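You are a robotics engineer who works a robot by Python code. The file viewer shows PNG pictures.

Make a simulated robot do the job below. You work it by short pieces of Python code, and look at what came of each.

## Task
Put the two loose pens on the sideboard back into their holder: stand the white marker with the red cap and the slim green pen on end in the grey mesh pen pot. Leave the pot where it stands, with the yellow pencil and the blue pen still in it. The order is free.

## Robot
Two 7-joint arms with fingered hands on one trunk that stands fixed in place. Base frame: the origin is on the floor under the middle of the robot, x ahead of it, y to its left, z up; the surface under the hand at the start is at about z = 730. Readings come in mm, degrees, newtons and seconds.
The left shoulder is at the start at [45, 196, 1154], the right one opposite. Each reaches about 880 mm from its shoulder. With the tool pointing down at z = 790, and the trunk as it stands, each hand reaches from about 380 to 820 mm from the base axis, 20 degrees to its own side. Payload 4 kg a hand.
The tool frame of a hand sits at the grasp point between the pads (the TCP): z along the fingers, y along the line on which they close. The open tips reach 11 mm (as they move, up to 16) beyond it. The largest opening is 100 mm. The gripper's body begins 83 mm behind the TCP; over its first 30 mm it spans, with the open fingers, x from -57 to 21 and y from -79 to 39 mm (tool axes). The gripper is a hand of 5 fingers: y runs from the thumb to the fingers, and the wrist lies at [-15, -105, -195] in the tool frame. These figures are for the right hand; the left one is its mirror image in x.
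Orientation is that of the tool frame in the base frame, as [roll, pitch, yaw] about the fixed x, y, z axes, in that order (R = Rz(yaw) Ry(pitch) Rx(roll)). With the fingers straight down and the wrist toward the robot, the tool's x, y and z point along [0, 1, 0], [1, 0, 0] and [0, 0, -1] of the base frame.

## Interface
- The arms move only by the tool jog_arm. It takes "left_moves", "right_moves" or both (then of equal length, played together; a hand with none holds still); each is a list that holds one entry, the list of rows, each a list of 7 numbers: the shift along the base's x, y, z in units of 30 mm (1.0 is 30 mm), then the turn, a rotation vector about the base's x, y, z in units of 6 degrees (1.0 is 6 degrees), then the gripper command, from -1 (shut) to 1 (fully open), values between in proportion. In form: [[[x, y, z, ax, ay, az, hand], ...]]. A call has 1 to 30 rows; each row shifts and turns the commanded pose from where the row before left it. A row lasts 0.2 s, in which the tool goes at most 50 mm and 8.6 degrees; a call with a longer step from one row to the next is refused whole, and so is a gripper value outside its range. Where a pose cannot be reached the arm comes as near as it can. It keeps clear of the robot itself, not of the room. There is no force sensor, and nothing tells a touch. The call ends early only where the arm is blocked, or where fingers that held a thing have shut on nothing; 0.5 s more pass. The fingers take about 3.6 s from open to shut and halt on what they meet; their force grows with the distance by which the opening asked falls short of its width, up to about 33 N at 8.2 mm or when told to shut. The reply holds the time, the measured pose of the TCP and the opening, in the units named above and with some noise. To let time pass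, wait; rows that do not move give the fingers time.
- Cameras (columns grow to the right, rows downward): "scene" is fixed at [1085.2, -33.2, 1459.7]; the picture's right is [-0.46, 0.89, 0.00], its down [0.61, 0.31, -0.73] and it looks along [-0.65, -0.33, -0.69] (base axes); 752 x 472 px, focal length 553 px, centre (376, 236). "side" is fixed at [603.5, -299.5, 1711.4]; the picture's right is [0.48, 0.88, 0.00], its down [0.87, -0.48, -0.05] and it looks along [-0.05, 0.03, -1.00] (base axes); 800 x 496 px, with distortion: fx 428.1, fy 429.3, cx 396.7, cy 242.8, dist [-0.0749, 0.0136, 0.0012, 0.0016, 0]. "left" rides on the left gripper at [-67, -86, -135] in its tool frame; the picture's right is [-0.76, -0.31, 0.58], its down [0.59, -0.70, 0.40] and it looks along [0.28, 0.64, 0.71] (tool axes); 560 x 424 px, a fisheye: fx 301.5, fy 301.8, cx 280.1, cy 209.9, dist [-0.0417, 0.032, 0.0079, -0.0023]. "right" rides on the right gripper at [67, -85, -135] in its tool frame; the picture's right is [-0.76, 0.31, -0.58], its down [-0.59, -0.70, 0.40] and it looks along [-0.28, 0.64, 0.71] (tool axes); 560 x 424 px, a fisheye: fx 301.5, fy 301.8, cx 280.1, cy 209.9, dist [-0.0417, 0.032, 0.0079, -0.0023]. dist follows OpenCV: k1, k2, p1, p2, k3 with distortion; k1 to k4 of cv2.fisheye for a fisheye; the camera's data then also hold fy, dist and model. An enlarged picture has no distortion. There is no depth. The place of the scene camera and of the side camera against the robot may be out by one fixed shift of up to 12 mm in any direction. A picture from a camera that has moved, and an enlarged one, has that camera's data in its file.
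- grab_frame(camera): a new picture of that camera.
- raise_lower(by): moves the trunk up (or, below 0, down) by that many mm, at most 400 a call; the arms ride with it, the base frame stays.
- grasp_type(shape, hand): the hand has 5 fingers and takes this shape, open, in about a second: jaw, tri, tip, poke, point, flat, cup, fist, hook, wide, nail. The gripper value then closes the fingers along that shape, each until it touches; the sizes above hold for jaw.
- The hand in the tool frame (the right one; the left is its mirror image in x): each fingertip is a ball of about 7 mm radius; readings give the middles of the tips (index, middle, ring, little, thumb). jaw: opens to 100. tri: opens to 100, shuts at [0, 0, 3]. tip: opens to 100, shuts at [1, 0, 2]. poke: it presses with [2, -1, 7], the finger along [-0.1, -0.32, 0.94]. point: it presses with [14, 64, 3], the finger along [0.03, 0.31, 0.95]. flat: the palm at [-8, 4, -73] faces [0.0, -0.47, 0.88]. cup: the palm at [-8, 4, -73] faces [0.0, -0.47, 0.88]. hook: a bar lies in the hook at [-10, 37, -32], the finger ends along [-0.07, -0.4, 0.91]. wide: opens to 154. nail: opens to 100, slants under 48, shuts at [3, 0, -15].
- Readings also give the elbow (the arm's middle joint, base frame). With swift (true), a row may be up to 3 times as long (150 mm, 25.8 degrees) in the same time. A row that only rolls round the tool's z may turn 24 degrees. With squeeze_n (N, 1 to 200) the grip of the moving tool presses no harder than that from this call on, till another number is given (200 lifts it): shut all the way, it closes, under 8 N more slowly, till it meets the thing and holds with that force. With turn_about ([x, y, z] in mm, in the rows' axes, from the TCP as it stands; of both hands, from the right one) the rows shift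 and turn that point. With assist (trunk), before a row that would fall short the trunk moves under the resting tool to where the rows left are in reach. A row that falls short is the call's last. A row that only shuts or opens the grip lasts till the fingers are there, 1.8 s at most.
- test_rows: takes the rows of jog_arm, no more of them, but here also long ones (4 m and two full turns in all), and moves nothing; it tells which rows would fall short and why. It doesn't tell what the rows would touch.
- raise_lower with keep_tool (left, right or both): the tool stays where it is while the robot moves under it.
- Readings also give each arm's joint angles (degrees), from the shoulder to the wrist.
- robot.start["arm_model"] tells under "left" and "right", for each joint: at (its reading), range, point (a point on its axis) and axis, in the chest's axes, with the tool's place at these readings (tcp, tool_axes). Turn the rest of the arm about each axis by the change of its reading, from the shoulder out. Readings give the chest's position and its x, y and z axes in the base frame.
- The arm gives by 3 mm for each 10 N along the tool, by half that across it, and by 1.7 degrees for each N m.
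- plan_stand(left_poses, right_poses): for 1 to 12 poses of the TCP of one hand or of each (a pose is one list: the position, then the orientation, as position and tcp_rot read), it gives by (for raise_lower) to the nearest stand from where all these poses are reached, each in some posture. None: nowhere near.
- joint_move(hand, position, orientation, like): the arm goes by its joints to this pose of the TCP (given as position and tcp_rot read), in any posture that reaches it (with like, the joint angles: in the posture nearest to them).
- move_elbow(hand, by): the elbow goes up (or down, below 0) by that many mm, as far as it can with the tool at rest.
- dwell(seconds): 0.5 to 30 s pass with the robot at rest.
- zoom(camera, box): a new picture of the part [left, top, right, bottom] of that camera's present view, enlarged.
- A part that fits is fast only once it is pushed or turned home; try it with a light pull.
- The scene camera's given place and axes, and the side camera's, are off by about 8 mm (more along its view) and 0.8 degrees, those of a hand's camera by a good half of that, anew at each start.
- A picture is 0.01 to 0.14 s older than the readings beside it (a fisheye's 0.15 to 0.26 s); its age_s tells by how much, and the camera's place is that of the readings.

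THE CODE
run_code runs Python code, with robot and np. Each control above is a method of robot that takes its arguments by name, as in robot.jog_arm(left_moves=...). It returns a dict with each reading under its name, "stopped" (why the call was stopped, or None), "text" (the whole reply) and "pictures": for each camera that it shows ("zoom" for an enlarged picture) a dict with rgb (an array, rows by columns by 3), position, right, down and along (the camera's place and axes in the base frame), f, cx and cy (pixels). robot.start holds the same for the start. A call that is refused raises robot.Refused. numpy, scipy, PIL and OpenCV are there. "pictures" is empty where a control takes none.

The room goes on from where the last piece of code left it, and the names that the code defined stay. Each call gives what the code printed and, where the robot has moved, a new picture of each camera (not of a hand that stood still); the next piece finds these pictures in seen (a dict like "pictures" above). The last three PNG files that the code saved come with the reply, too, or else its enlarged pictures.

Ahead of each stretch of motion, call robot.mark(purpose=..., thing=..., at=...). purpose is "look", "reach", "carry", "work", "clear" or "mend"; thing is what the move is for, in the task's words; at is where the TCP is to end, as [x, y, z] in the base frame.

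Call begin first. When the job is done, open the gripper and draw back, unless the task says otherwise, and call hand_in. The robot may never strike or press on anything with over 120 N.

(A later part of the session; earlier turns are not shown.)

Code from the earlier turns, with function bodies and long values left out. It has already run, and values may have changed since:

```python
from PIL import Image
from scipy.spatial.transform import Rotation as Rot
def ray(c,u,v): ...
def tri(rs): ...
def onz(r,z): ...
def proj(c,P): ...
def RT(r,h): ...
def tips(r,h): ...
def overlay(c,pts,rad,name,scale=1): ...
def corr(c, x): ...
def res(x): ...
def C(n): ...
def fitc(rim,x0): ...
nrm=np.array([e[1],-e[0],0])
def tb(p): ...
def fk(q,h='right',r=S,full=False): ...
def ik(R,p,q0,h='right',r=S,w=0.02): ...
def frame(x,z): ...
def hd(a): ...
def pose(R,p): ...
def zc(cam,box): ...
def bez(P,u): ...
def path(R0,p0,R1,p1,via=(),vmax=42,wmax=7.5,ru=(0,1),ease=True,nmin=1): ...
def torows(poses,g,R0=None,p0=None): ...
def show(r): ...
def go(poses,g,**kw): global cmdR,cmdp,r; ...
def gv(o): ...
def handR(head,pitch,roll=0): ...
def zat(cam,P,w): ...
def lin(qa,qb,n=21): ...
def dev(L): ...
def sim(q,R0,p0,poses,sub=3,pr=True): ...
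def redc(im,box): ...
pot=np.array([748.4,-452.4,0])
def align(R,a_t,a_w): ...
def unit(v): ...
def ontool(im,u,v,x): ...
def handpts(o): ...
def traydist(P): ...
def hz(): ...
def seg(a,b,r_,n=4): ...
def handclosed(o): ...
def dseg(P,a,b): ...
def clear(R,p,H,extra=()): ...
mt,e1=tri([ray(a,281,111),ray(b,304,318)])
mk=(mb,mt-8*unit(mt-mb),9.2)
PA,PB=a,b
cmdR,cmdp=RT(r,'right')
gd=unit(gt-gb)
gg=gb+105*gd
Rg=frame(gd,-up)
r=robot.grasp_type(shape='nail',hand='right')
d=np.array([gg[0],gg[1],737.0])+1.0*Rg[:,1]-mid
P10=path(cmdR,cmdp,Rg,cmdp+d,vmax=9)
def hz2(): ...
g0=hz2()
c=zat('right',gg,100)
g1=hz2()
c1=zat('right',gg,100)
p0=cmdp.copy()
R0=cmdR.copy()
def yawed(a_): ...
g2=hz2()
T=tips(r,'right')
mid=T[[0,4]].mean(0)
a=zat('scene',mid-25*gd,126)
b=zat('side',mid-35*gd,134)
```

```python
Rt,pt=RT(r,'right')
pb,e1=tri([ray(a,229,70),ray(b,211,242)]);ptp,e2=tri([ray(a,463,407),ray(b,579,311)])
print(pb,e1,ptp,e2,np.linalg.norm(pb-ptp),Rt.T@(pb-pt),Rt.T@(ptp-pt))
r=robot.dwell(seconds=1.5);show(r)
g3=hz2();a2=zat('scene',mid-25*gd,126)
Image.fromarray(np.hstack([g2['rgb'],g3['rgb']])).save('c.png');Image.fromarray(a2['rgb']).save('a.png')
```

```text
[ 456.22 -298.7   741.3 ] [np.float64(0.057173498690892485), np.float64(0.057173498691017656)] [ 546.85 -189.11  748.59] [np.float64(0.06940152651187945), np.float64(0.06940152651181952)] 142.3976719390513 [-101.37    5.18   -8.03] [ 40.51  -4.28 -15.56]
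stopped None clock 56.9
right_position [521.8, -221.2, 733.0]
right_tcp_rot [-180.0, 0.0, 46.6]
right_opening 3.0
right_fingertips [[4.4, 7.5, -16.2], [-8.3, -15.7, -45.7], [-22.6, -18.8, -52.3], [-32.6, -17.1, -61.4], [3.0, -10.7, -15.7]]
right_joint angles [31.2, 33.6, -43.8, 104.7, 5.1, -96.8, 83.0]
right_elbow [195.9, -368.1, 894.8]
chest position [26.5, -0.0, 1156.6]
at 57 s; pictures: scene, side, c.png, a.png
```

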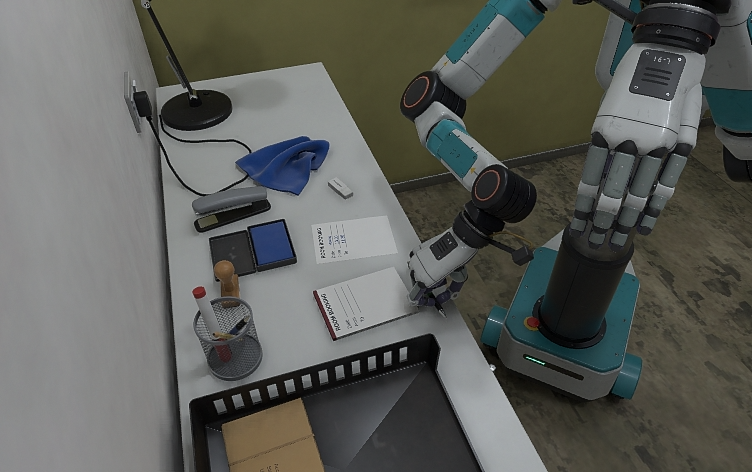

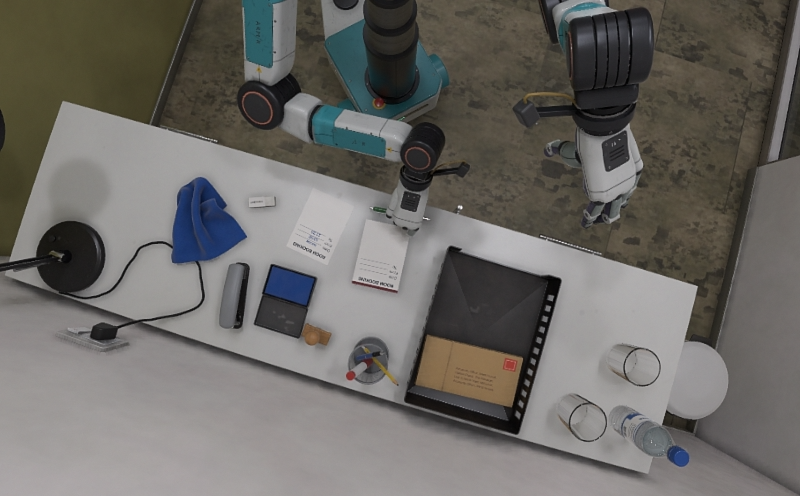

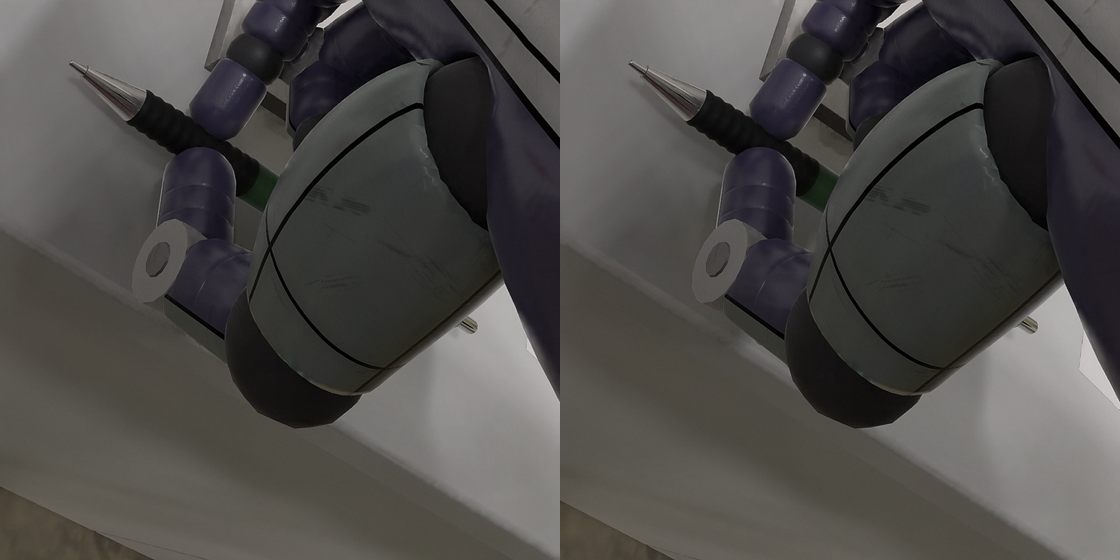

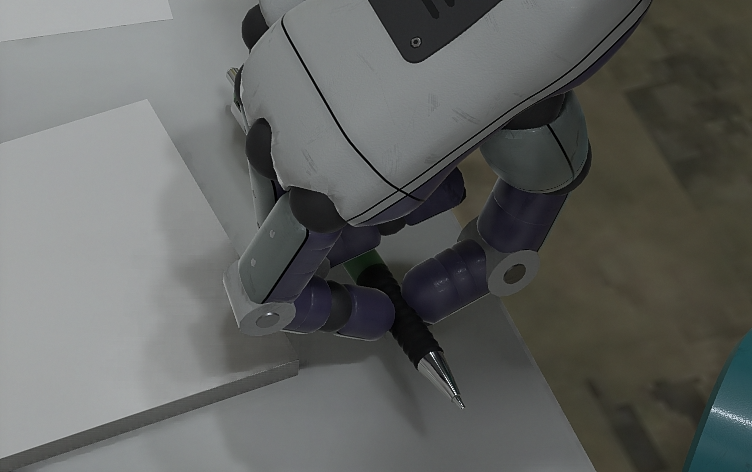

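```python
Rt,pt=RT(r,'right')
gb_t=np.array([-101.4,5.2,-8.0]);gt_t=np.array([40.5,-4.3,-15.6]);gax=unit(gt_t-gb_t)
def handnail(o):
    H=seg([4,6+o/2,-15],[6,19+o/2.2,-22],8)+seg([6,19+o/2.2,-22],[10,36+o/4,-38],9.5)+seg([3,-9-o/2,-15],[2,-32-o/2.2,-19],9)+seg([2,-32-o/2.2,-19],[3,-43,-50],11)
    H+=seg([-9,26,-35],[-9,30,-78],10)+seg([-9,26,-35],[-9,-11,-31],8.5)
    H+=seg([-27,20,-36],[-27,25,-80],10)+seg([-27,24,-36],[-25,-2,-37],9.5)+seg([-25,-2,-37],[-24,-16,-41],8)
    H+=seg([-45,10,-46],[-47,15,-82],10)+seg([-45,14,-46],[-38,-5,-44],9)+seg([-38,-5,-44],[-34,-16,-49],8)
    H+=seg([-46,15,-85],[-46,-35,-125],12)+seg([-44,-15,-85],[-44,-55,-115],12)+[(np.array([-15,-60,-145.]),42),(np.array([-15,-105,-195.]),55)]
    return H
bt,e1=tri([ray(PA,475,205),ray(PB,513,178)]);pp,e2=tri([ray(PA,336,275),ray(PB,583,372)]);print(bt-pot,e1,pp-pot,e2,onz(ray(PB,333,215),737)-pot)
blue=(onz(ray(PB,333,215),737),bt)
for head in(-10,0,10):
  for top,bot in(([-27,5],[-19,15]),([-26,9],[-21,14]),([-28,3],[-21,15])):
    for zb in(755,745,738):
        A=pot+[*top,826];Bt=pot+[*bot,734];aw2=unit(A-Bt);R2=align(handR(head,0),gax,aw2)
        bF=Bt+aw2*(zb-734)/aw2[2];p2=bF-R2@gb_t
        W=[(R2@c_+p2)[2]-rr for c_,rr in handnail(18)]
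        print(head,top,bot,zb,p2.round(0),clear(R2,p2,handnail(18),[mk]).round(1),clear(R2,p2,seg(gb_t,gt_t,5.3,40),[mk]).round(1),round(min(W)),round(min(traydist(R2@c_+p2)-rr for c_,rr in handnail(18))))
```

```text
[ -7.72  46.63 852.29] [np.float64(0.19259034223142088), np.float64(0.19259034223125396)] [ 53.43  40.45 880.99] [np.float64(0.17276252640106196), np.float64(0.17276252640099296)] [ -9.7  -34.93 737.  ]
-10 [-27, 5] [-19, 15] 755 [ 732. -454.  856.] [ 2.2 55.9  9.2 48.7 19.5] [ 4.7 96.3  4.9  3.4 23.9] 795 94
-10 [-27, 5] [-19, 15] 745 [ 733. -453.  846.] [ 1.  52.3  4.9 42.6 19.1] [ 4.7 96.3  4.9  3.4 23.4] 785 89
-10 [-27, 5] [-19, 15] 738 [ 733. -453.  839.] [-1.9 49.8  3.3 38.5 18.9] [ 4.7 96.3  5.   3.4 23.1] 778 85
-10 [-26, 9] [-21, 14] 755 [ 734. -449.  856.] [ 2.  61.   5.6 46.4 21. ] [ 4.6 98.6  5.2  4.5 25. ] 797 88
-10 [-26, 9] [-21, 14] 745 [ 734. -448.  846.] [ 0.6 58.   2.  40.9 20.5] [ 4.6 98.6  5.2  4.4 24.4] 787 83
-10 [-26, 9] [-21, 14] 738 [ 735. -448.  839.] [-1.7 55.2  1.8 37.2 20.2] [ 4.6 98.6  5.2  4.4 24.1] 780 80
-10 [-28, 3] [-21, 15] 755 [ 731. -457.  855.] [ 3.1 54.1 10.9 49.6 18.8] [ 4.  94.3  6.2  3.8 25. ] 795 98
-10 [-28, 3] [-21, 15] 745 [ 732. -456.  845.] [ 1.9 50.5  6.4 43.5 18.8] [ 4.  94.3  6.1  3.8 24.7] 785 93
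-10 [-28, 3] [-21, 15] 738 [ 732. -455.  838.] [-1.2 48.   4.4 39.4 18.7] [ 4.  94.3  6.1  3.7 24.6] 778 89
0 [-27, 5] [-19, 15] 755 [ 732. -452.  856.] [ 1.3 44.5 14.9 48.3 16.7] [ 4.7 96.3  4.9  3.4 23.9] 793 105
0 [-27, 5] [-19, 15] 745 [ 733. -451.  846.] [ 0.1 41.8 11.4 42.2 16.4] [ 4.7 96.3  4.9  3.4 23.4] 783 98
0 [-27, 5] [-19, 15] 738 [ 734. -450.  839.] [-2.5 39.2 10.  38.  16.1] [ 4.7 96.3  5.   3.4 23.1] 776 93
0 [-26, 9] [-21, 14] 755 [ 734. -447.  856.] [-0.  50.  11.5 48.7 17. ] [ 4.6 98.6  5.2  4.5 25. ] 797 100
0 [-26, 9] [-21, 14] 745 [ 735. -446.  846.] [-0.8 46.5  8.7 43.  17. ] [ 4.6 98.6  5.2  4.4 24.4] 787 93
0 [-26, 9] [-21, 14] 738 [ 735. -446.  839.] [-2.4 44.8  8.5 39.1 17. ] [ 4.6 98.6  5.2  4.4 24.1] 780 89
0 [-28, 3] [-21, 15] 755 [ 732. -455.  856.] [ 2.4 42.7 16.4 49.6 16. ] [ 4.  94.3  6.2  3.8 25. ] 794 107
0 [-28, 3] [-21, 15] 745 [ 732. -453.  846.] [ 1.2 40.  12.7 43.5 15.9] [ 4.  94.3  6.1  3.8 24.7] 784 100
0 [-28, 3] [-21, 15] 738 [ 733. -452.  839.] [-1.6 37.3 11.1 39.3 15.9] [ 4.  94.3  6.1  3.7 24.6] 777 96
10 [-27, 5] [-19, 15] 755 [ 732. -450.  856.] [-0.6 34.8 20.9 47.3 12.4] [ 4.7 96.3  4.9  3.4 23.9] 792 109
10 [-27, 5] [-19, 15] 745 [ 733. -449.  846.] [-1.8 31.6 17.9 41.  12.4] [ 4.7 96.3  4.9  3.4 23.4] 782 102
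10 [-27, 5] [-19, 15] 738 [ 734. -448.  839.] [-3.3 30.3 15.9 36.6 12.4] [ 4.7 96.3  5.   3.4 23.1] 775 98
10 [-26, 9] [-21, 14] 755 [ 734. -444.  856.] [-2.7 40.6 17.6 47.6 11.8] [ 4.6 98.6  5.2  4.5 25. ] 796 104
10 [-26, 9] [-21, 14] 745 [ 735. -444.  846.] [-3.5 36.5 14.9 41.7 11.7] [ 4.6 98.6  5.2  4.4 24.4] 786 97
10 [-26, 9] [-21, 14] 738 [ 735. -443.  839.] [-4.1 34.5 12.6 37.6 11.8] [ 4.6 98.6  5.2  4.4 24.1] 779 93
10 [-28, 3] [-21, 15] 755 [ 732. -452.  856.] [ 1.  32.8 22.5 48.6 12.8] [ 4.  94.3  6.2  3.8 25. ] 792 111
10 [-28, 3] [-21, 15] 745 [ 732. -451.  846.] [-0.2 29.7 19.2 42.2 13. ] [ 4.  94.3  6.1  3.8 24.7] 782 105
10 [-28, 3] [-21, 15] 738 [ 733. -450.  839.] [-2.4 28.5 17.6 37.8 13. ] [ 4.  94.3  6.1  3.7 24.6] 775 100
at 57 s; pictures: none, as the robot has not moved
```

```python
off=pt-cmdp
A=pot+[-28,4,826];Bt=pot+[-21,16,734];aw2=unit(A-Bt);R2=align(handR(-5,0),gax,aw2)
bH=pot+[-26,4,845];pH=bH-R2@gb_t
P11=path(cmdR,cmdp,R2,pH,via=[[535,-235,785],[600,-340,810],[600,-425,990]],vmax=17.5,wmax=4.6,ru=(0.05,0.72))
print(len(P11),pH)
for R,p in P11:
    cp=R@gb_t+p
    print(p.round(0),tb(p)[:2].round(0),'btn',cp.round(0),tb(cp)[:2].round(0),(cp-pot)[:2].round(0),round(min(traydist(R@c_+p)-rr for c_,rr in handnail(4)+seg(gb_t,gt_t,5.3,10))),clear(R,p,seg(gb_t,gt_t,5.3,20),[mk]).round(0))
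print(robot.test_rows(right_moves=[torows(P11[:30],-1)])['text'])
q=sim(np.array(r['right_joint angles']),cmdR,cmdp,P11+[(R2,pH-aw2*50),(R2,pH-aw2*96)])
```

```text
33 [ 728.02 -464.11  945.47]
[ 524. -224.  740.] [138.  41.] btn [ 458. -301.  748.] [37. 49.] [-290.  151.] 62 [273. 284. 290. 293. 319.]
[ 527. -228.  747.] [137.  45.] btn [ 459. -304.  751.] [36. 51.] [-289.  149.] 59 [270. 281. 284. 290. 316.]
[ 530. -231.  752.] [136.  50.] btn [ 459. -305.  750.] [35. 52.] [-289.  147.] 58 [266. 281. 277. 287. 313.]
[ 533. -236.  758.] [135.  55.] btn [ 460. -307.  749.] [34. 54.] [-288.  146.] 57 [261. 279. 269. 284. 309.]
[ 536. -241.  764.] [134.  61.] btn [ 462. -309.  747.] [34. 56.] [-287.  144.] 57 [256. 277. 260. 280. 303.]
[ 539. -247.  769.] [132.  68.] btn [ 464. -311.  746.] [34. 60.] [-285.  141.] 58 [249. 273. 251. 275. 298.]
[ 543. -253.  776.] [131.  75.] btn [ 467. -314.  746.] [34. 64.] [-281.  138.] 62 [241. 269. 242. 269. 291.]
[ 547. -260.  782.] [128.  83.] btn [ 471. -317.  745.] [34. 69.] [-278.  136.] 67 [233. 264. 233. 263. 284.]
[ 551. -267.  788.] [126.  91.] btn [ 475. -320.  745.] [35. 74.] [-273.  132.] 74 [224. 258. 223. 256. 276.]
[ 555. -275.  795.] [124.  99.] btn [ 481. -323.  746.] [37. 80.] [-268.  129.] 82 [216. 251. 214. 249. 268.]
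[ 559. -283.  802.] [121. 107.] btn [ 486. -327.  747.] [38. 87.] [-262.  125.] 90 [207. 244. 205. 242. 260.]
[ 564. -291.  810.] [118. 116.] btn [ 493. -331.  748.] [40. 94.] [-255.  122.] 99 [199. 236. 196. 235. 251.]
[ 568. -299.  818.] [115. 125.] btn [ 500. -335.  751.] [ 42. 102.] [-248.  118.] 104 [191. 228. 188. 228. 243.]
[ 573. -308.  826.] [112. 135.] btn [ 508. -339.  754.] [ 45. 110.] [-241.  114.] 109 [184. 220. 181. 222. 234.]
[ 577. -317.  834.] [109. 144.] btn [ 516. -343.  757.] [ 48. 119.] [-232.  110.] 114 [178. 211. 174. 217. 225.]
[ 582. -326.  843.] [106. 154.] btn [ 525. -347.  761.] [ 51. 128.] [-224.  105.] 120 [172. 203. 168. 212. 217.]
[ 587. -335.  852.] [103. 163.] btn [ 534. -351.  766.] [ 55. 138.] [-214.  101.] 126 [166. 194. 163. 204. 209.]
[ 591. -344.  861.] [101. 173.] btn [ 544. -356.  771.] [ 59. 148.] [-204.   97.] 132 [160. 186. 159. 196. 202.]
[ 596. -353.  870.] [ 98. 183.] btn [ 555. -360.  777.] [ 63. 158.] [-194.   92.] 139 [153. 177. 155. 187. 195.]
[ 602. -362.  879.] [ 95. 193.] btn [ 566. -364.  784.] [ 68. 169.] [-183.   88.] 145 [145. 169. 150. 177. 187.]
[ 607. -370.  888.] [ 93. 203.] btn [ 577. -369.  791.] [ 72. 181.] [-171.   84.] 150 [137. 160. 145. 167. 179.]
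[ 613. -379.  897.] [ 91. 213.] btn [ 589. -373.  798.] [ 78. 192.] [-159.   79.] 146 [127. 152. 137. 157. 171.]
[ 619. -387.  906.] [ 89. 223.] btn [ 602. -378.  806.] [ 83. 205.] [-147.   74.] 141 [116. 144. 128. 147. 161.]
[ 625. -396.  914.] [ 87. 234.] btn [ 615. -383.  814.] [ 89. 217.] [-134.   70.] 136 [104. 137. 118. 137. 150.]
[ 633. -405.  923.] [ 86. 245.] btn [ 627. -389.  822.] [ 93. 230.] [-122.   63.] 133 [ 90. 130. 106. 127. 137.]
[ 642. -415.  932.] [ 86. 260.] btn [ 637. -399.  832.] [ 93. 245.] [-112.   53.] 136 [ 77. 122.  94. 117. 123.]
[ 654. -425.  940.] [ 87. 275.] btn [ 648. -410.  840.] [ 94. 260.] [-100.   43.] 138 [ 64. 114.  82. 108. 109.]
[ 667. -435.  947.] [ 89. 291.] btn [ 661. -419.  846.] [ 96. 276.] [-87.  33.] 138 [ 51. 108.  69.  97.  93.]
[ 681. -444.  951.] [ 92. 307.] btn [ 675. -428.  850.] [100. 292.] [-73.  24.] 136 [ 38. 104.  57.  85.  76.]
[ 696. -452.  952.] [ 98. 324.] btn [ 691. -436.  851.] [105. 309.] [-58.  16.] 132 [ 26. 102.  45.  72.  59.]
[ 712. -459.  950.] [104. 340.] btn [ 707. -443.  849.] [111. 325.] [-42.   9.] 125 [ 17. 102.  34.  58.  43.]
[ 723. -462.  947.] [109. 350.] btn [ 717. -447.  847.] [116. 335.] [-31.   6.] 119 [ 15. 103.  27.  48.  33.]
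[ 728. -464.  945.] [112. 355.] btn [ 722. -448.  845.] [119. 340.] [-26.   4.] 116 [ 16. 105.  25.  44.  28.]
every row is in reach
right fingertips at the last pose, as now bent (base frame): [[679.0, -459.0, 955.0], [651.0, -431.0, 947.0], [646.0, -424.0, 933.0], [637.0, -424.0, 923.0], [680.0, -441.0, 957.0]]
[ 524. -224.  740.] [ 32.  34. -43. 105.   6. -97.  82.] 0.0 dq 1.0 elb [ 199. -371.  901.] wr [ 437. -163.  935.]
[ 527. -228.  747.] [ 31.  35. -42. 106.   5. -96.  84.] 0.0 dq 2.0 elb [ 196. -375.  901.] wr [ 435. -168.  940.]
[ 530. -231.  752.] [ 29.  36. -41. 108.   4. -95.  87.] 0.0 dq 3.0 elb [ 188. -379.  900.] wr [ 427. -174.  941.]
[ 533. -236.  758.] [ 28.  36. -39. 109.   3. -93.  91.] 0.0 dq 3.0 elb [ 179. -384.  899.] wr [ 421. -181.  942.]
[ 536. -241.  764.] [ 26.  37. -38. 111.   1. -91.  94.] 0.0 dq 3.0 elb [ 171. -388.  898.] wr [ 414. -188.  942.]
[ 539. -247.  769.] [ 24.  38. -36. 112.  -1. -89.  97.] 0.0 dq 3.0 elb [ 163. -392.  897.] wr [ 409. -194.  941.]
[ 543. -253.  776.] [ 23.  38. -35. 113.  -2. -87. 101.] 0.0 dq 3.0 elb [ 155. -395.  896.] wr [ 404. -201.  940.]
[ 547. -260.  782.] [ 21.  39. -33. 113.  -4. -85. 104.] 0.0 dq 3.0 elb [ 148. -398.  896.] wr [ 399. -208.  939.]
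[ 551. -267.  788.] [ 19.  39. -32. 114.  -6. -82. 108.] 0.0 dq 4.0 elb [ 141. -400.  895.] wr [ 395. -215.  938.]
[ 555. -275.  795.] [ 18.  39. -30. 114.  -8. -80. 111.] 0.0 dq 4.0 elb [ 134. -402.  893.] wr [ 392. -221.  936.]
[ 559. -283.  802.] [ 17.  39. -28. 114. -10. -78. 115.] 0.0 dq 4.0 elb [ 128. -403.  892.] wr [ 390. -227.  935.]
[ 564. -291.  810.] [ 15.  39. -27. 114. -12. -76. 118.] 0.0 dq 4.0 elb [ 122. -403.  891.] wr [ 388. -234.  933.]
[ 568. -299.  818.] [ 14.  39. -25. 114. -14. -74. 122.] 0.0 dq 4.0 elb [ 117. -402.  889.] wr [ 387. -239.  932.]
[ 573. -308.  826.] [ 13.  39. -23. 114. -16. -73. 126.] 0.0 dq 4.0 elb [ 113. -401.  886.] wr [ 387. -245.  930.]
[ 577. -317.  834.] [ 12.  38. -22. 114. -18. -71. 129.] 0.0 dq 4.0 elb [ 110. -398.  884.] wr [ 388. -250.  929.]
[ 582. -326.  843.] [ 12.  37. -20. 113. -21. -69. 133.] 0.0 dq 4.0 elb [ 108. -395.  881.] wr [ 389. -255.  928.]
[ 587. -335.  852.] [ 11.  36. -18. 112. -23. -68. 136.] 0.0 dq 4.0 elb [ 106. -391.  878.] wr [ 392. -259.  927.]
[ 591. -344.  861.] [ 11.  35. -17. 111. -25. -66. 140.] 0.0 dq 4.0 elb [ 106. -386.  874.] wr [ 395. -263.  926.]
[ 596. -353.  870.] [ 11.  34. -16. 110. -28. -65. 143.] 0.0 dq 4.0 elb [ 107. -381.  871.] wr [ 399. -267.  925.]
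[ 602. -362.  879.] [ 11.  33. -14. 109. -30. -63. 147.] 0.0 dq 4.0 elb [ 109. -375.  868.] wr [ 404. -270.  925.]
[ 607. -370.  888.] [ 12.  31. -13. 108. -33. -62. 150.] 0.0 dq 4.0 elb [ 113. -368.  864.] wr [ 411. -273.  924.]
[ 613. -379.  897.] [ 13.  30. -12. 106. -35. -61. 154.] 0.0 dq 4.0 elb [ 118. -360.  861.] wr [ 418. -276.  924.]
[ 619. -387.  906.] [ 14.  28. -11. 104. -38. -60. 158.] 0.0 dq 4.0 elb [ 124. -353.  858.] wr [ 426. -278.  924.]
[ 625. -396.  914.] [ 15.  26. -10. 102. -41. -59. 162.] 0.0 dq 4.0 elb [ 132. -344.  856.] wr [ 436. -280.  924.]
[ 633. -405.  923.] [ 17.  26.  -9. 101. -42. -58. 165.] 0.0 dq 3.0 elb [ 141. -340.  857.] wr [ 446. -284.  927.]
[ 642. -415.  932.] [ 19.  26.  -8.  99. -41. -58. 163.] 0.0 dq 2.0 elb [ 151. -345.  863.] wr [ 456. -295.  936.]
[ 654. -425.  940.] [ 21.  27.  -8.  97. -39. -57. 163.] 0.0 dq 2.0 elb [ 161. -349.  869.] wr [ 467. -305.  944.]
[ 667. -435.  947.] [ 24.  28.  -8.  94. -38. -56. 162.] 0.0 dq 3.0 elb [ 173. -351.  875.] wr [ 480. -315.  951.]
[ 681. -444.  951.] [ 26.  28.  -8.  91. -37. -54. 162.] 0.0 dq 3.0 elb [ 186. -352.  882.] wr [ 494. -324.  955.]
[ 696. -452.  952.] [ 29.  28.  -9.  87. -37. -52. 162.] 0.0 dq 4.0 elb [ 199. -351.  889.] wr [ 510. -331.  956.]
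[ 712. -459.  950.] [ 32.  27.  -9.  82. -38. -50. 163.] 0.0 dq 5.0 elb [ 213. -348.  895.] wr [ 526. -338.  954.]
[ 723. -462.  947.] [ 34.  27. -10.  78. -39. -48. 164.] 0.0 dq 3.0 elb [ 222. -346.  900.] wr [ 536. -342.  951.]
[ 728. -464.  945.] [ 35.  26. -10.  76. -39. -48. 165.] 0.0 dq 2.0 elb [ 227. -344.  902.] wr [ 542. -343.  949.]
[ 732. -458.  896.] [ 34.  22.  -8.  69. -49. -42. 172.] 0.0 dq 10.0 elb [ 228. -320.  890.] wr [ 545. -337.  900.]
[ 735. -452.  851.] [ 36.   6.  17.  60. -75. -25. 172.] 0.0 dq 26.0 elb [ 245. -238.  877.] wr [ 549. -331.  855.]
at 57 s; pictures: scene, side
```

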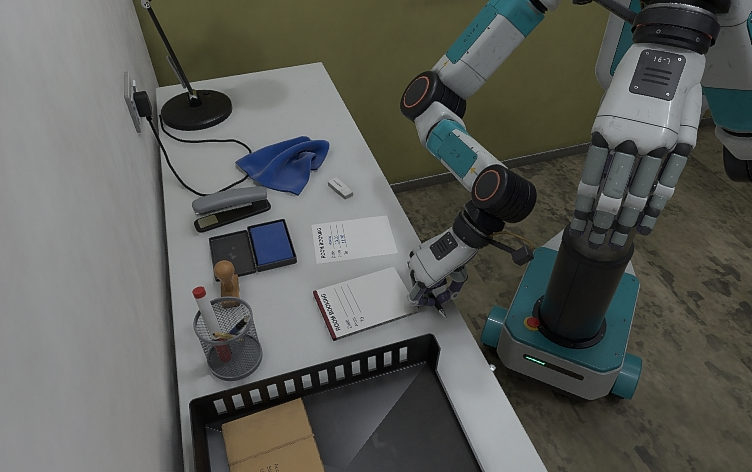

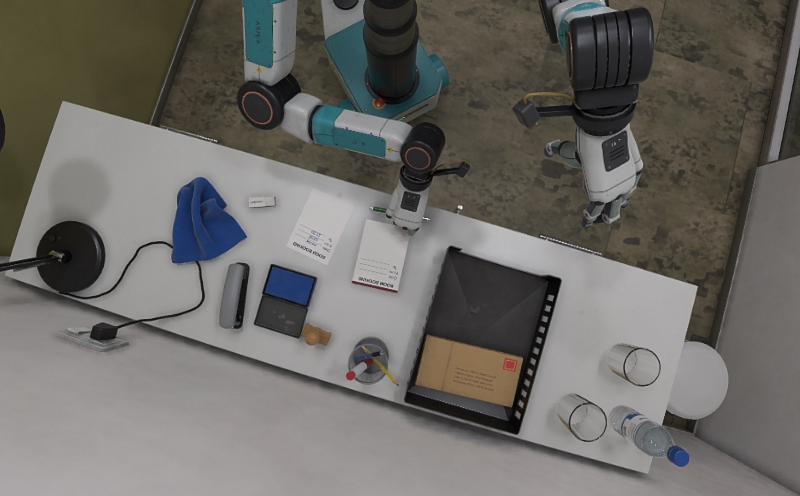

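```python
qn=np.array(r['right_joint angles'])
def plan(head,top,bot,zb):
    A=pot+[*top,826];Bt=pot+[*bot,734];aw2=unit(A-Bt);R2=align(handR(head,0),gax,aw2)
    bH=pot+[top[0]+2,top[1],845];pH=bH-R2@gb_t
    P=path(cmdR,cmdp,R2,pH,via=[[538,-238,800],[600,-340,830],[610,-425,990]],vmax=19,wmax=4.8,ru=(0.07,0.78))
    bF=Bt+aw2*(zb-734)/aw2[2];p2=bF-R2@gb_t
    return P,R2,pH,p2
for head in(8,14,20):
  for top,bot in(([-29,2],[-22,15]),([-28,6],[-23,14])):
    P,R2,pH,p2=plan(head,top,bot,755)
    q=sim(qn,cmdR,cmdp,P[::2]+path(R2,pH,R2,p2,vmax=25,ease=False),sub=2,pr=False)
    cl=[clear(R2,plan(head,top,bot,zb)[3],handnail(18),[mk])[0].round(1) for zb in(750,760,765)]
    print(head,top,bot,len(P),q.round(0),clear(R2,p2,handnail(18),[mk]).round(1),np.array(cl),clear(R2,p2,seg(gb_t,gt_t,5.3,40),[mk]).round(1))
```

```text
8 [-29, 2] [-22, 15] 30 [ 31.  13.  14.  64. -49. -12. 154.] [ 2.6 33.4 22.7 49.6 14.2] [1.9 3.8 6.1] [ 3.1 93.   7.   4.1 25.6]
8 [-28, 6] [-23, 14] 29 [ 31.  14.  11.  64. -54. -14. 158.] [ 0.6 38.8 19.1 49.6 13.7] [0.1 2.1 5.1] [ 3.5 95.7  7.   4.7 26.1]
14 [-29, 2] [-22, 15] 29 [ 30.  16.  13.  63. -27.  -6. 135.] [ 1.3 28.3 26.4 49.  11.7] [0.7 2.4 4.8] [ 3.1 93.   7.   4.1 25.6]
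14 [-28, 6] [-23, 14] 29 [ 30.  15.  12.  63. -31.  -7. 137.] [-1.1 33.6 22.9 48.9 10.5] [-1.5  0.6  3.8] [ 3.5 95.7  7.   4.7 26.1]
20 [-29, 2] [-22, 15] 29 [ 30.  22.   5.  60.  -7.  -2. 124.] [-0.3 23.2 30.1 48.2  8.5] [-0.9  0.8  3.5] [ 3.1 93.   7.   4.1 25.6]
20 [-28, 6] [-23, 14] 28 [ 30.  22.   6.  61. -11.  -3. 125.] [-2.8 27.1 26.1 48.1  7.5] [-3.3 -0.9  2.6] [ 3.5 95.7  7.   4.7 26.1]
at 57 s; pictures: none, as the robot has not moved
```

```python
P11,R2,pH,p2=plan(9,[-28.5,1],[-22,15],757)
print(len(P11))
print(np.array([(R@gb_t+p)[2] for R,p in P11]).round(0))
print(np.array([clear(R,p,seg(gb_t,gt_t,5.3,20)+handnail(4),[mk]).min() for R,p in P11]).round(0))
print(robot.test_rows(right_moves=[torows(P11,-1)])['text'])
print(robot.test_rows(right_moves=[torows(P11[1::2]+[P11[-1]]+path(R2,pH,R2,p2,vmax=15),-1)])['text'])
q=sim(qn,cmdR,cmdp,P11,pr=False);print(q)
q=sim(q,R2,pH,path(R2,pH,R2,p2,vmax=15))
```

```text
30
[749. 760. 760. 760. 760. 761. 761. 762. 764. 765. 768. 770. 774. 778. 782. 788. 793. 799. 806. 812. 819. 826. 833. 840. 846. 851. 852. 850. 847. 845.]
[233. 226. 220. 214. 207. 200. 193. 186. 179. 172. 166. 161. 156. 152. 148. 143. 139. 136. 132. 121. 109.  96.  82.  67.  53.  40.  27.  17.  15.  16.]
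every row is in reach
right fingertips at the last pose, as now bent (base frame): [[713.0, -477.0, 948.0], [680.0, -456.0, 939.0], [673.0, -451.0, 925.0], [665.0, -452.0, 915.0], [710.0, -459.0, 950.0]]
every row is in reach
right fingertips at the last pose, as now bent (base frame): [[717.0, -466.0, 860.0], [683.0, -445.0, 851.0], [677.0, -440.0, 837.0], [668.0, -442.0, 827.0], [713.0, -448.0, 862.0]]
[ 30.74  25.47   1.43  77.27 -23.06 -28.01 144.99]
[ 728. -465.  940.] [ 31.  25.   2.  77. -24. -27. 145.] 0.0 dq 1.0 elb [ 209. -341.  888.] wr [ 519. -393.  938.]
[ 729. -464.  929.] [ 30.  24.   3.  75. -26. -26. 146.] 0.0 dq 2.0 elb [ 209. -335.  885.] wr [ 519. -392.  927.]
[ 729. -462.  914.] [ 30.  22.   4.  73. -29. -23. 147.] 0.0 dq 3.0 elb [ 209. -327.  881.] wr [ 519. -390.  913.]
[ 730. -461.  900.] [ 30.  20.   5.  71. -32. -21. 148.] 0.0 dq 3.0 elb [ 210. -318.  878.] wr [ 520. -388.  899.]
[ 730. -459.  886.] [ 30.  18.   7.  69. -35. -18. 149.] 0.0 dq 3.0 elb [ 212. -308.  875.] wr [ 520. -387.  885.]
[ 731. -457.  872.] [ 30.  16.  10.  67. -39. -15. 150.] 0.0 dq 4.0 elb [ 215. -297.  872.] wr [ 521. -385.  870.]
[ 731. -456.  862.] [ 31.  15.  12.  65. -42. -13. 150.] 0.0 dq 3.0 elb [ 217. -289.  871.] wr [ 521. -384.  861.]
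[ 731. -455.  858.] [ 31.  14.  13.  64. -43. -12. 151.] 0.0 dq 1.0 elb [ 219. -285.  871.] wr [ 521. -383.  856.]
at 57 s; pictures: scene, side
```

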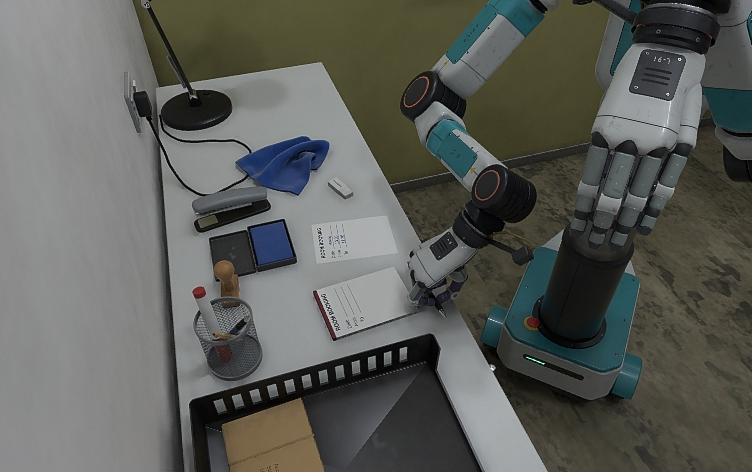

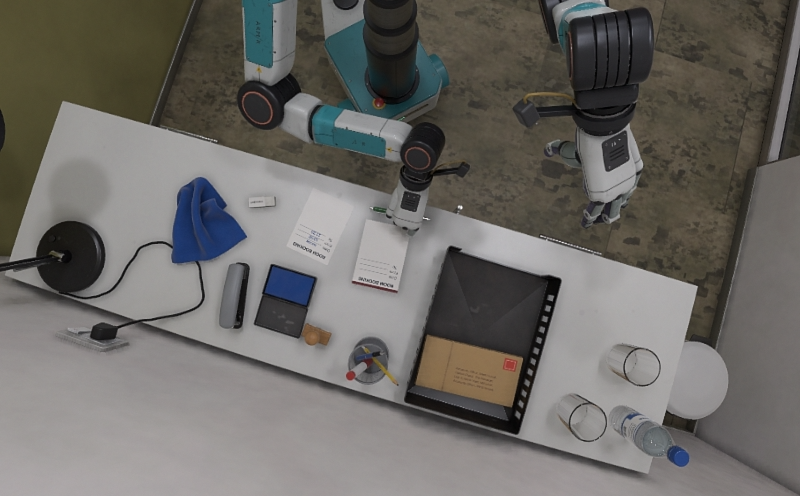

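```python
robot.mark(purpose='carry',thing='slim green pen',at=[float(v) for v in p2])
go(P11,-1)
if 'out of reach' in r['text']: print(r['text'])
g4=hz2()
Rt,pt=RT(r,'right');cp=Rt@gb_t+pt;ep=Rt@gt_t+pt;print(cp-pot,ep-pot)
a=zat('scene',cp+[0,0,35],210);b=zat('side',cp+[0,0,30],134)
overlay(a,[cp,ep],3,'a.png');overlay(b,[cp,ep],3,'b.png');Image.fromarray(np.hstack([g3['rgb'],g4['rgb']])).save('c.png')
```

```text
stopped None clock 63.8
right_position [727.5, -465.7, 945.6]
right_tcp_rot [-79.0, -78.4, -91.4]
right_opening 3.1
right_fingertips [[3.3, 8.3, -16.3], [-8.9, -15.7, -45.7], [-23.2, -19.0, -53.0], [-32.6, -17.1, -61.4], [3.8, -9.7, -15.3]]
right_joint angles [30.8, 26.0, 0.5, 77.5, -23.8, -28.6, 146.2]
right_elbow [209.1, -346.0, 889.0]
chest position [26.6, 1.1, 1154.7]
err [-0.81  0.28  0.01] [-0.31  0.08 -0.17]
[-27.42   0.76 844.94] [-37.2  -19.83 985.52]
at 64 s; pictures: scene, right, side, a.png, b.png, c.png
```

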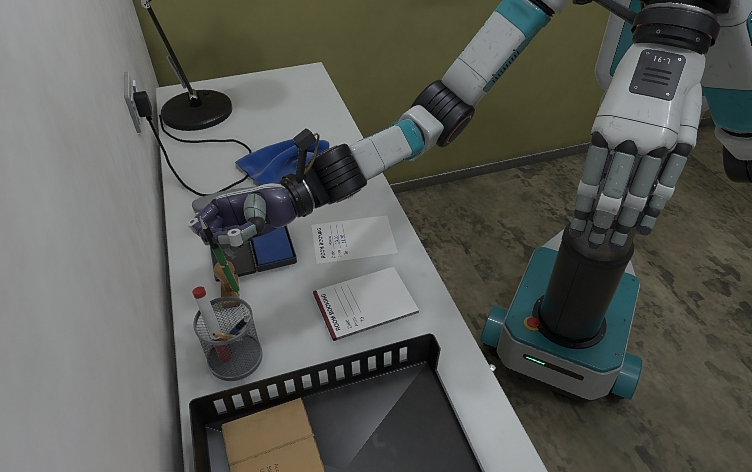

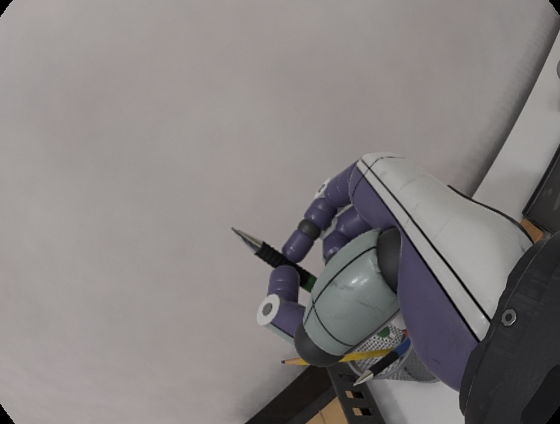

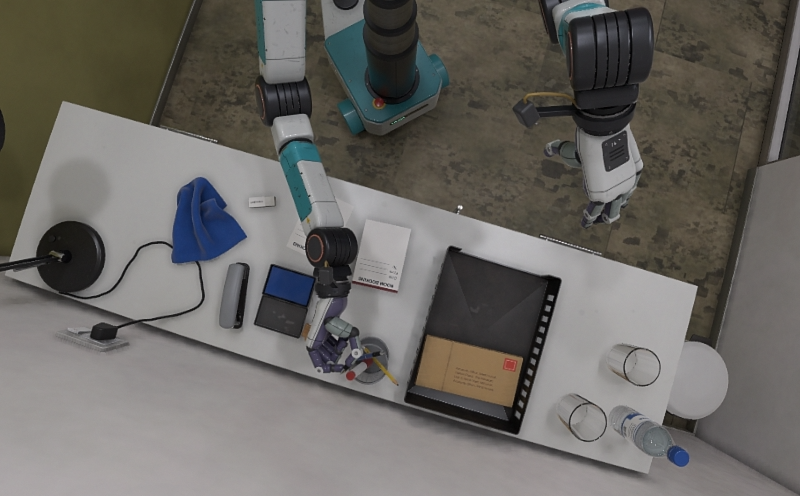

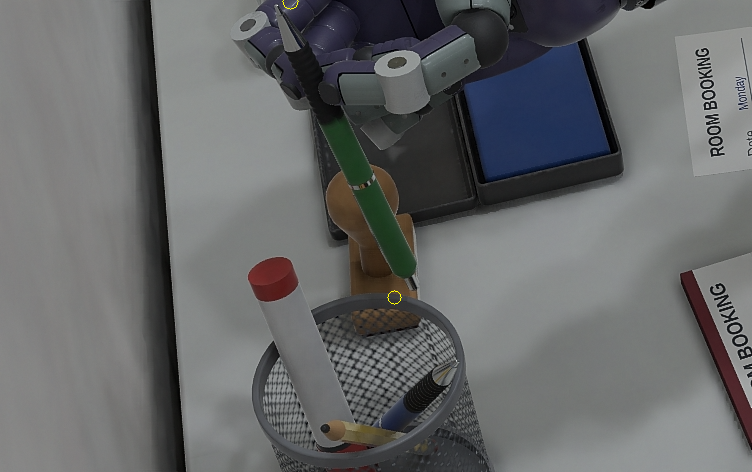

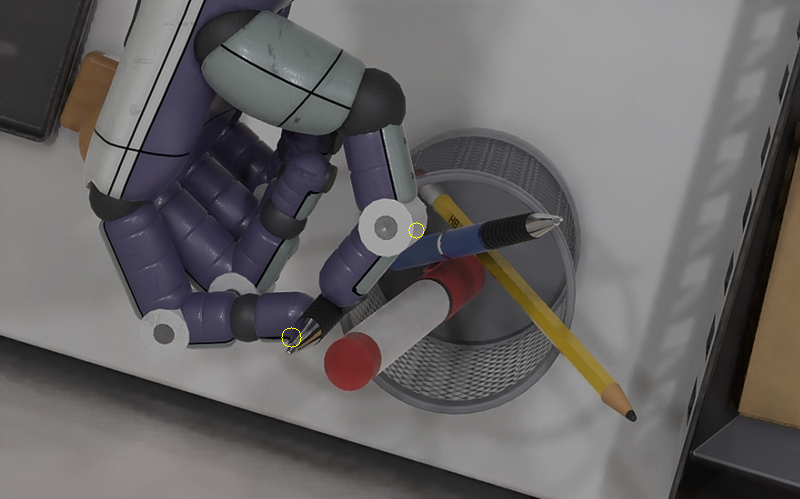

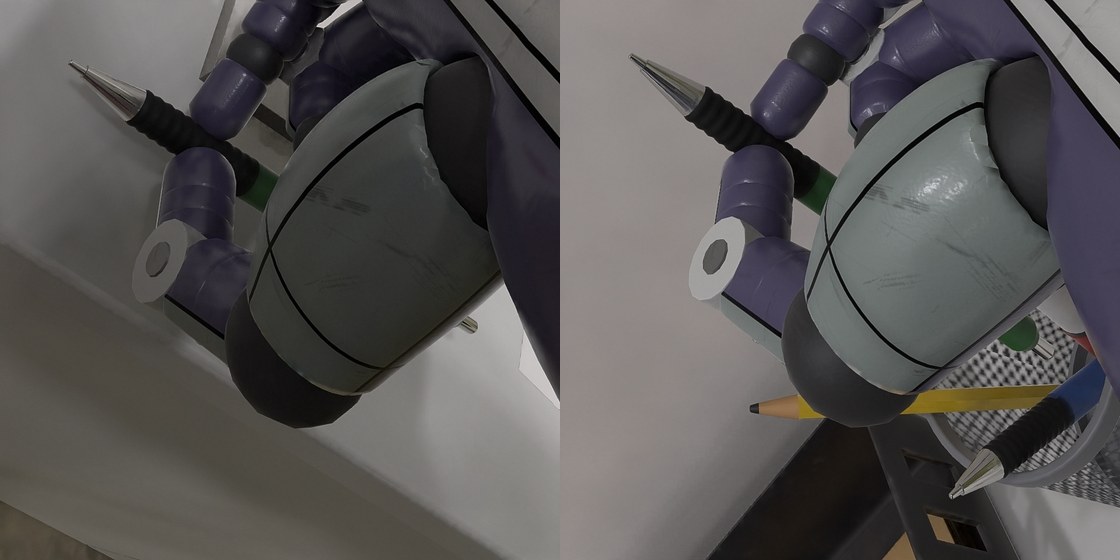

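```python
L=zat('left',cp+[0,0,15],95);a5=zat('scene',cp+[0,0,10],126)
ptp,e2=tri([ray(a,277,6),ray(b,287,353)]);print('tip',ptp-pot,e2,proj(g4,ptp))
pb,e1=tri([ray(a,415,288),ray(g4,490,355)]);print('btn',pb-pot,e1,np.linalg.norm(pb-ptp))
print('blue tip in hand cam',proj(g4,bt),'pencil',proj(g4,pp),' seen (390,497) (190,408)')
o,dd=ray(a,415,288)
ks=np.linspace(700,950,2501);dl=np.array([np.linalg.norm(o+dd*k-ptp) for k in ks]);i=np.argmin(abs(dl-142)+1e3*(o[2]+dd[2]*ks>900));print('by length',o+dd*ks[i]-pot)
overlay(L,[pb,ptp,bt,pp,mt],1.5,'a.png')
```

```text
tip [-33.66 -22.98 984.56] [np.float64(0.16035604775644693), np.float64(0.1603560477564904)] [[77.4  55.53]]
btn [-32.58   6.81 848.57] [np.float64(0.8341480672149718), np.float64(0.8341480672150577)] 139.2221200197267
blue tip in hand cam [[396.37 504.65]] pencil [[195.64 415.92]]  seen (390,497) (190,408)
by length [-34.51   5.66 845.5 ]
at 64 s; pictures: a.png
```

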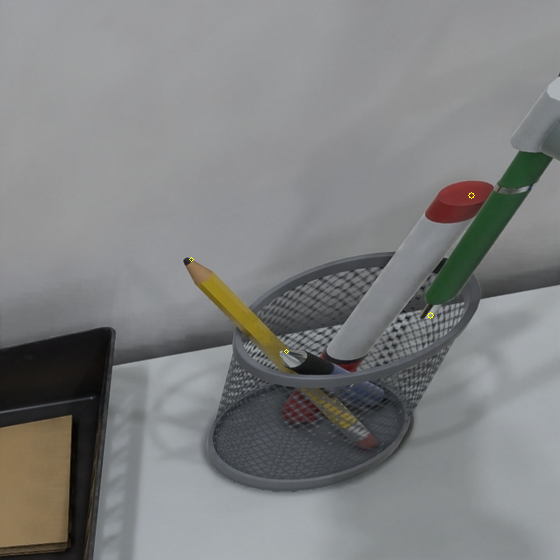

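```python
pb,e1=tri([ray(a,415,288),ray(g4,496,363),ray(L,430,319)]);print(pb-pot,e1,np.linalg.norm(pb-ptp))
pb=(pb+pot+[-34.5,5.7,845.5])/2
gb_t=Rt.T@(pb-pt);gt_t=Rt.T@(ptp-pt);gax=unit(gt_t-gb_t);print(gb_t,gt_t)
off=pt-cmdp
qn=np.array(r['right_joint angles'])
top,bot=[-28,2],[-22.5,14.5]
A=pot+[*top,826];Bt=pot+[*bot,734];aw2=unit(A-Bt);R2=align(handR(7,0),gax,aw2)
for zb in(750,755,760,765):
    bF=Bt+aw2*(zb-734)/aw2[2];p2=bF-R2@gb_t
    H=handnail(18);cl=np.array([clear(R2,p2,[h_],[mk]) for h_ in H]);print(zb,p2,cl.min(0),H[cl[:,0].argmin()])
zb=760;bF=Bt+aw2*(zb-734)/aw2[2]
b1=pot+[-25.5,4,834]
PC=path(Rt,pb,R2,b1,via=[pot+[-26,4,844]],vmax=6,wmax=2.5,ease=False)+path(R2,b1,R2,bF,vmax=12)
P12=[(R,b_-R@gb_t-off) for R,b_ in PC]
for R,p in P12: print((R@gb_t+p+off-pot).round(1),clear(R,p+off,handnail(4),[mk]).round(1),clear(R,p+off,seg(gb_t+gax*12,gt_t,5.3,40),[mk]).round(1))
print(robot.test_rows(right_moves=[torows(P12,-1)])['text'])
q=sim(qn,cmdR,cmdp,P12)
```

```text
[-33.36   7.45 847.51] [np.float64(0.3848624106856353), np.float64(0.27822896836799127), np.float64(0.3588544701698317)] 140.39108949011498
[-101.     -1.82  -13.41] [ 40.18  -0.47 -12.67]
750 [ 731.83 -453.    850.85] [ 0.12 31.98 17.86 43.79 14.48] (array([-25.67,   6.67, -36.67]), 9.5)
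755 [ 731.53 -453.68  855.85] [ 0.59 33.55 19.37 46.94 14.44] (array([-25.67,   6.67, -36.67]), 9.5)
760 [ 731.23 -454.36  860.85] [ 2.41 35.5  21.37 50.1  14.5 ] (array([-25.67,   6.67, -36.67]), 9.5)
765 [ 730.93 -455.04  865.85] [ 4.88 37.33 23.9  53.29 15.24] (array([-27.,  20., -36.]), 10)
[-29.4   5.1 843.9] [ 62.3  84.8  78.2 102.1  50.6] [ 24.4 106.7  32.6  52.6  29.8]
[-26.5   4.2 839.4] [57.5 81.3 73.8 98.1 47.4] [ 21.2 105.6  29.4  48.3  27.6]
[-25.5   4.  834. ] [52.3 77.4 69.9 94.7 45.3] [ 16.9 103.7  26.3  44.7  26.7]
[-25.4   4.4 829.2] [47.8 73.6 67.3 91.8 42.2] [ 13.1 102.   23.5  41.8  26.6]
[-25.2   5.3 819.7] [38.9 66.3 62.4 86.  36.5] [ 7.2 99.2 18.2 36.1 26.4]
[-25.    6.5 807.7] [28.3 57.9 56.3 78.8 31.2] [ 5.7 96.8 12.2 29.1 26.1]
[-24.8   7.6 795.8] [18.7 50.4 46.2 71.5 28.4] [ 5.4 95.5  7.7 22.3 25.9]
[-24.5   8.7 783.9] [11.3 44.2 36.9 64.4 25.9] [ 4.9 94.8  5.7 15.7 25.8]
[-24.3   9.8 771.9] [ 8.7 39.4 28.8 57.2 19.8] [ 4.5 94.1  6.1  9.8 25.7]
[-24.1  10.6 764. ] [ 4.1 37.3 24.5 52.5 17.5] [ 4.2 93.6  6.4  6.6 25.6]
[-24.1  11.  760. ] [ 2.4 35.5 22.8 50.1 16.9] [ 4.1 93.4  6.6  5.3 25.6]
every row is in reach
right fingertips at the last pose, as now bent (base frame): [[716.0, -464.0, 863.0], [684.0, -444.0, 851.0], [678.0, -439.0, 836.0], [671.0, -440.0, 826.0], [714.0, -447.0, 865.0]]
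[ 731. -465.  944.] [ 31.  24.   2.  76. -29. -27. 147.] 0.0 dq 5.0 elb [ 213. -334.  886.] wr [ 522. -389.  936.]
[ 731. -464.  940.] [ 31.  21.   5.  75. -36. -24. 149.] 0.0 dq 7.0 elb [ 216. -320.  881.] wr [ 525. -384.  927.]
[ 731. -462.  935.] [ 31.  18.   7.  74. -42. -22. 151.] 0.0 dq 6.0 elb [ 218. -305.  876.] wr [ 525. -379.  917.]
[ 731. -461.  930.] [ 31.  17.   8.  73. -43. -21. 152.] 0.0 dq 1.0 elb [ 219. -302.  875.] wr [ 526. -378.  912.]
[ 731. -460.  921.] [ 31.  16.  10.  72. -46. -19. 153.] 0.0 dq 3.0 elb [ 220. -295.  873.] wr [ 526. -377.  902.]
[ 731. -459.  909.] [ 32.  14.  12.  70. -50. -17. 155.] 0.0 dq 4.0 elb [ 221. -286.  871.] wr [ 526. -376.  890.]
[ 731. -458.  897.] [ 32.  12.  14.  68. -55. -14. 156.] 0.0 dq 5.0 elb [ 224. -275.  869.] wr [ 526. -375.  878.]
[ 732. -457.  885.] [ 33.  10.  18.  66. -61. -11. 158.] 0.0 dq 6.0 elb [ 228. -262.  869.] wr [ 526. -374.  866.]
[ 732. -456.  873.] [ 34.   6.  24.  64. -68.  -7. 160.] 0.0 dq 8.0 elb [ 236. -245.  870.] wr [ 527. -373.  854.]
[ 732. -455.  865.] [ 36.   3.  31.  62. -75.  -2. 159.] 0.0 dq 7.0 elb [ 245. -227.  874.] wr [ 527. -372.  847.]
[ 732. -455.  861.] [ 37.   1.  36.  61. -77.   1. 157.] 0.0 dq 5.0 elb [ 252. -216.  878.] wr [ 527. -372.  843.]
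at 64 s; pictures: scene, side
```

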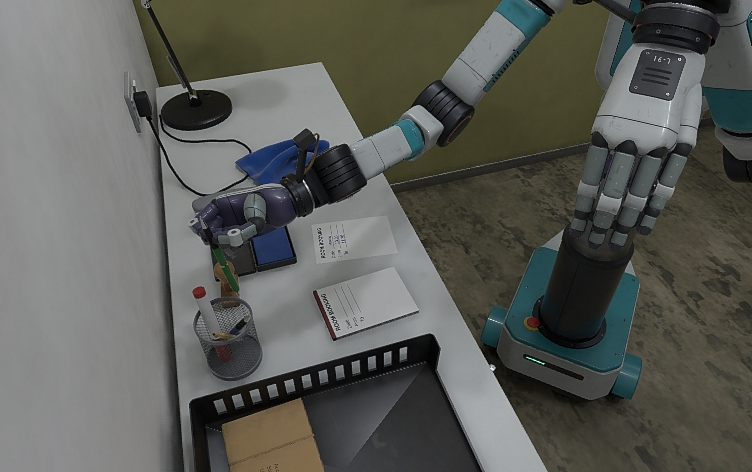

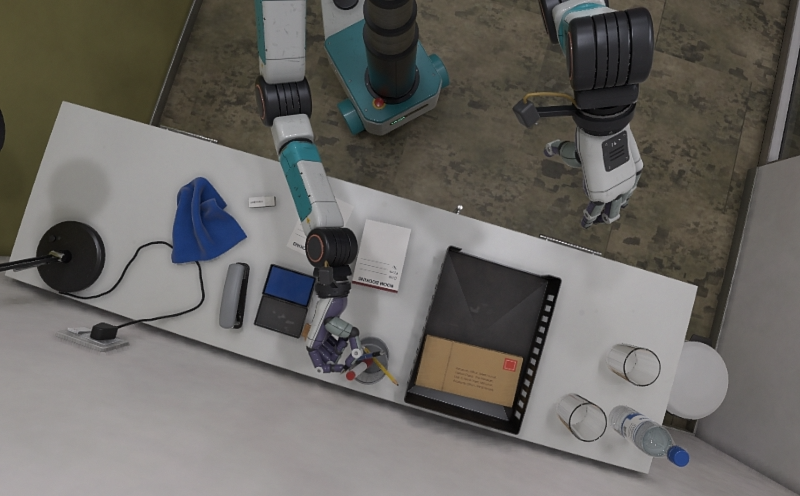

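```python
top,bot=[-27.7,1.5],[-24.8,14]
A=pot+[*top,826];Bt=pot+[*bot,734];aw2=unit(A-Bt);R2=align(handR(8,0),gax,aw2)
zb=761;bF=Bt+aw2*(zb-734)/aw2[2]
b1=pot+[-25.5,4,834]
PC=path(Rt,pb,R2,b1,via=[pot+[-26,4,844]],vmax=6,wmax=2.5,ease=False)+path(R2,b1,R2,bF,vmax=12)
P12=[(R,b_-R@gb_t-off) for R,b_ in PC]
q=sim(qn,cmdR,cmdp,P12,pr=False);print(q)
c1=np.array([clear(R,p+off,seg(gb_t+gax*12,gt_t,5.3,40),[mk]) for R,p in P12]).min(0);c2=clear(R2,P12[-1][1]+off,handnail(18),[mk]);print(c1,c2)
tx=robot.test_rows(right_moves=[torows(P12,-1)])['text'];print(tx)
assert 'every row is in reach' in tx and q[6]<165 and c1.min()>2.5 and c2.min()>2
robot.mark(purpose='carry',thing='slim green pen',at=[float(v) for v in P12[-1][1]])
go(P12,-1)
if 'out of reach' in r['text']: print(r['text'])
g5=hz2()
Rt,pt=RT(r,'right');cp=Rt@gb_t+pt;ep=Rt@gt_t+pt;print(cp-pot,ep-pot)
a=zat('scene',pot+[0,0,815],200);b=zat('side',pot+[0,0,830],134);L=zat('left',pot+[-15,0,815],90)
overlay(a,[cp,ep],3,'a.png');overlay(b,[cp,ep],3,'b.png');Image.fromarray(np.hstack([L['rgb'],g5['rgb']])).save('c.png')
```

```text
[ 33.64   7.67  22.43  62.22 -64.3   -6.45 157.35]
[ 4.37 92.87  6.5   6.37 25.42] [ 2.68 35.46 21.59 51.35 12.9 ]
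every row is in reach
right fingertips at the last pose, as now bent (base frame): [[718.0, -465.0, 864.0], [685.0, -445.0, 853.0], [679.0, -440.0, 838.0], [671.0, -442.0, 828.0], [715.0, -447.0, 866.0]]
stopped None clock 66.5
right_position [732.8, -454.2, 861.8]
right_tcp_rot [-65.5, -82.5, -106.6]
right_opening 3.1
right_fingertips [[3.3, 8.3, -16.3], [-8.9, -15.7, -45.7], [-23.2, -19.0, -53.0], [-32.6, -17.1, -61.4], [3.8, -9.7, -15.3]]
right_joint angles [34.0, 6.0, 25.0, 62.6, -57.8, -5.1, 148.1]
right_elbow [233.6, -245.9, 873.7]
chest position [26.5, 1.1, 1155.2]
err [-0.47  0.85  0.16] [-0.05  0.03 -0.03]
[-25.36  10.82 761.15] [-29.7   -8.06 901.  ]
at 66 s; pictures: scene, right, side, a.png, b.png, c.png
```

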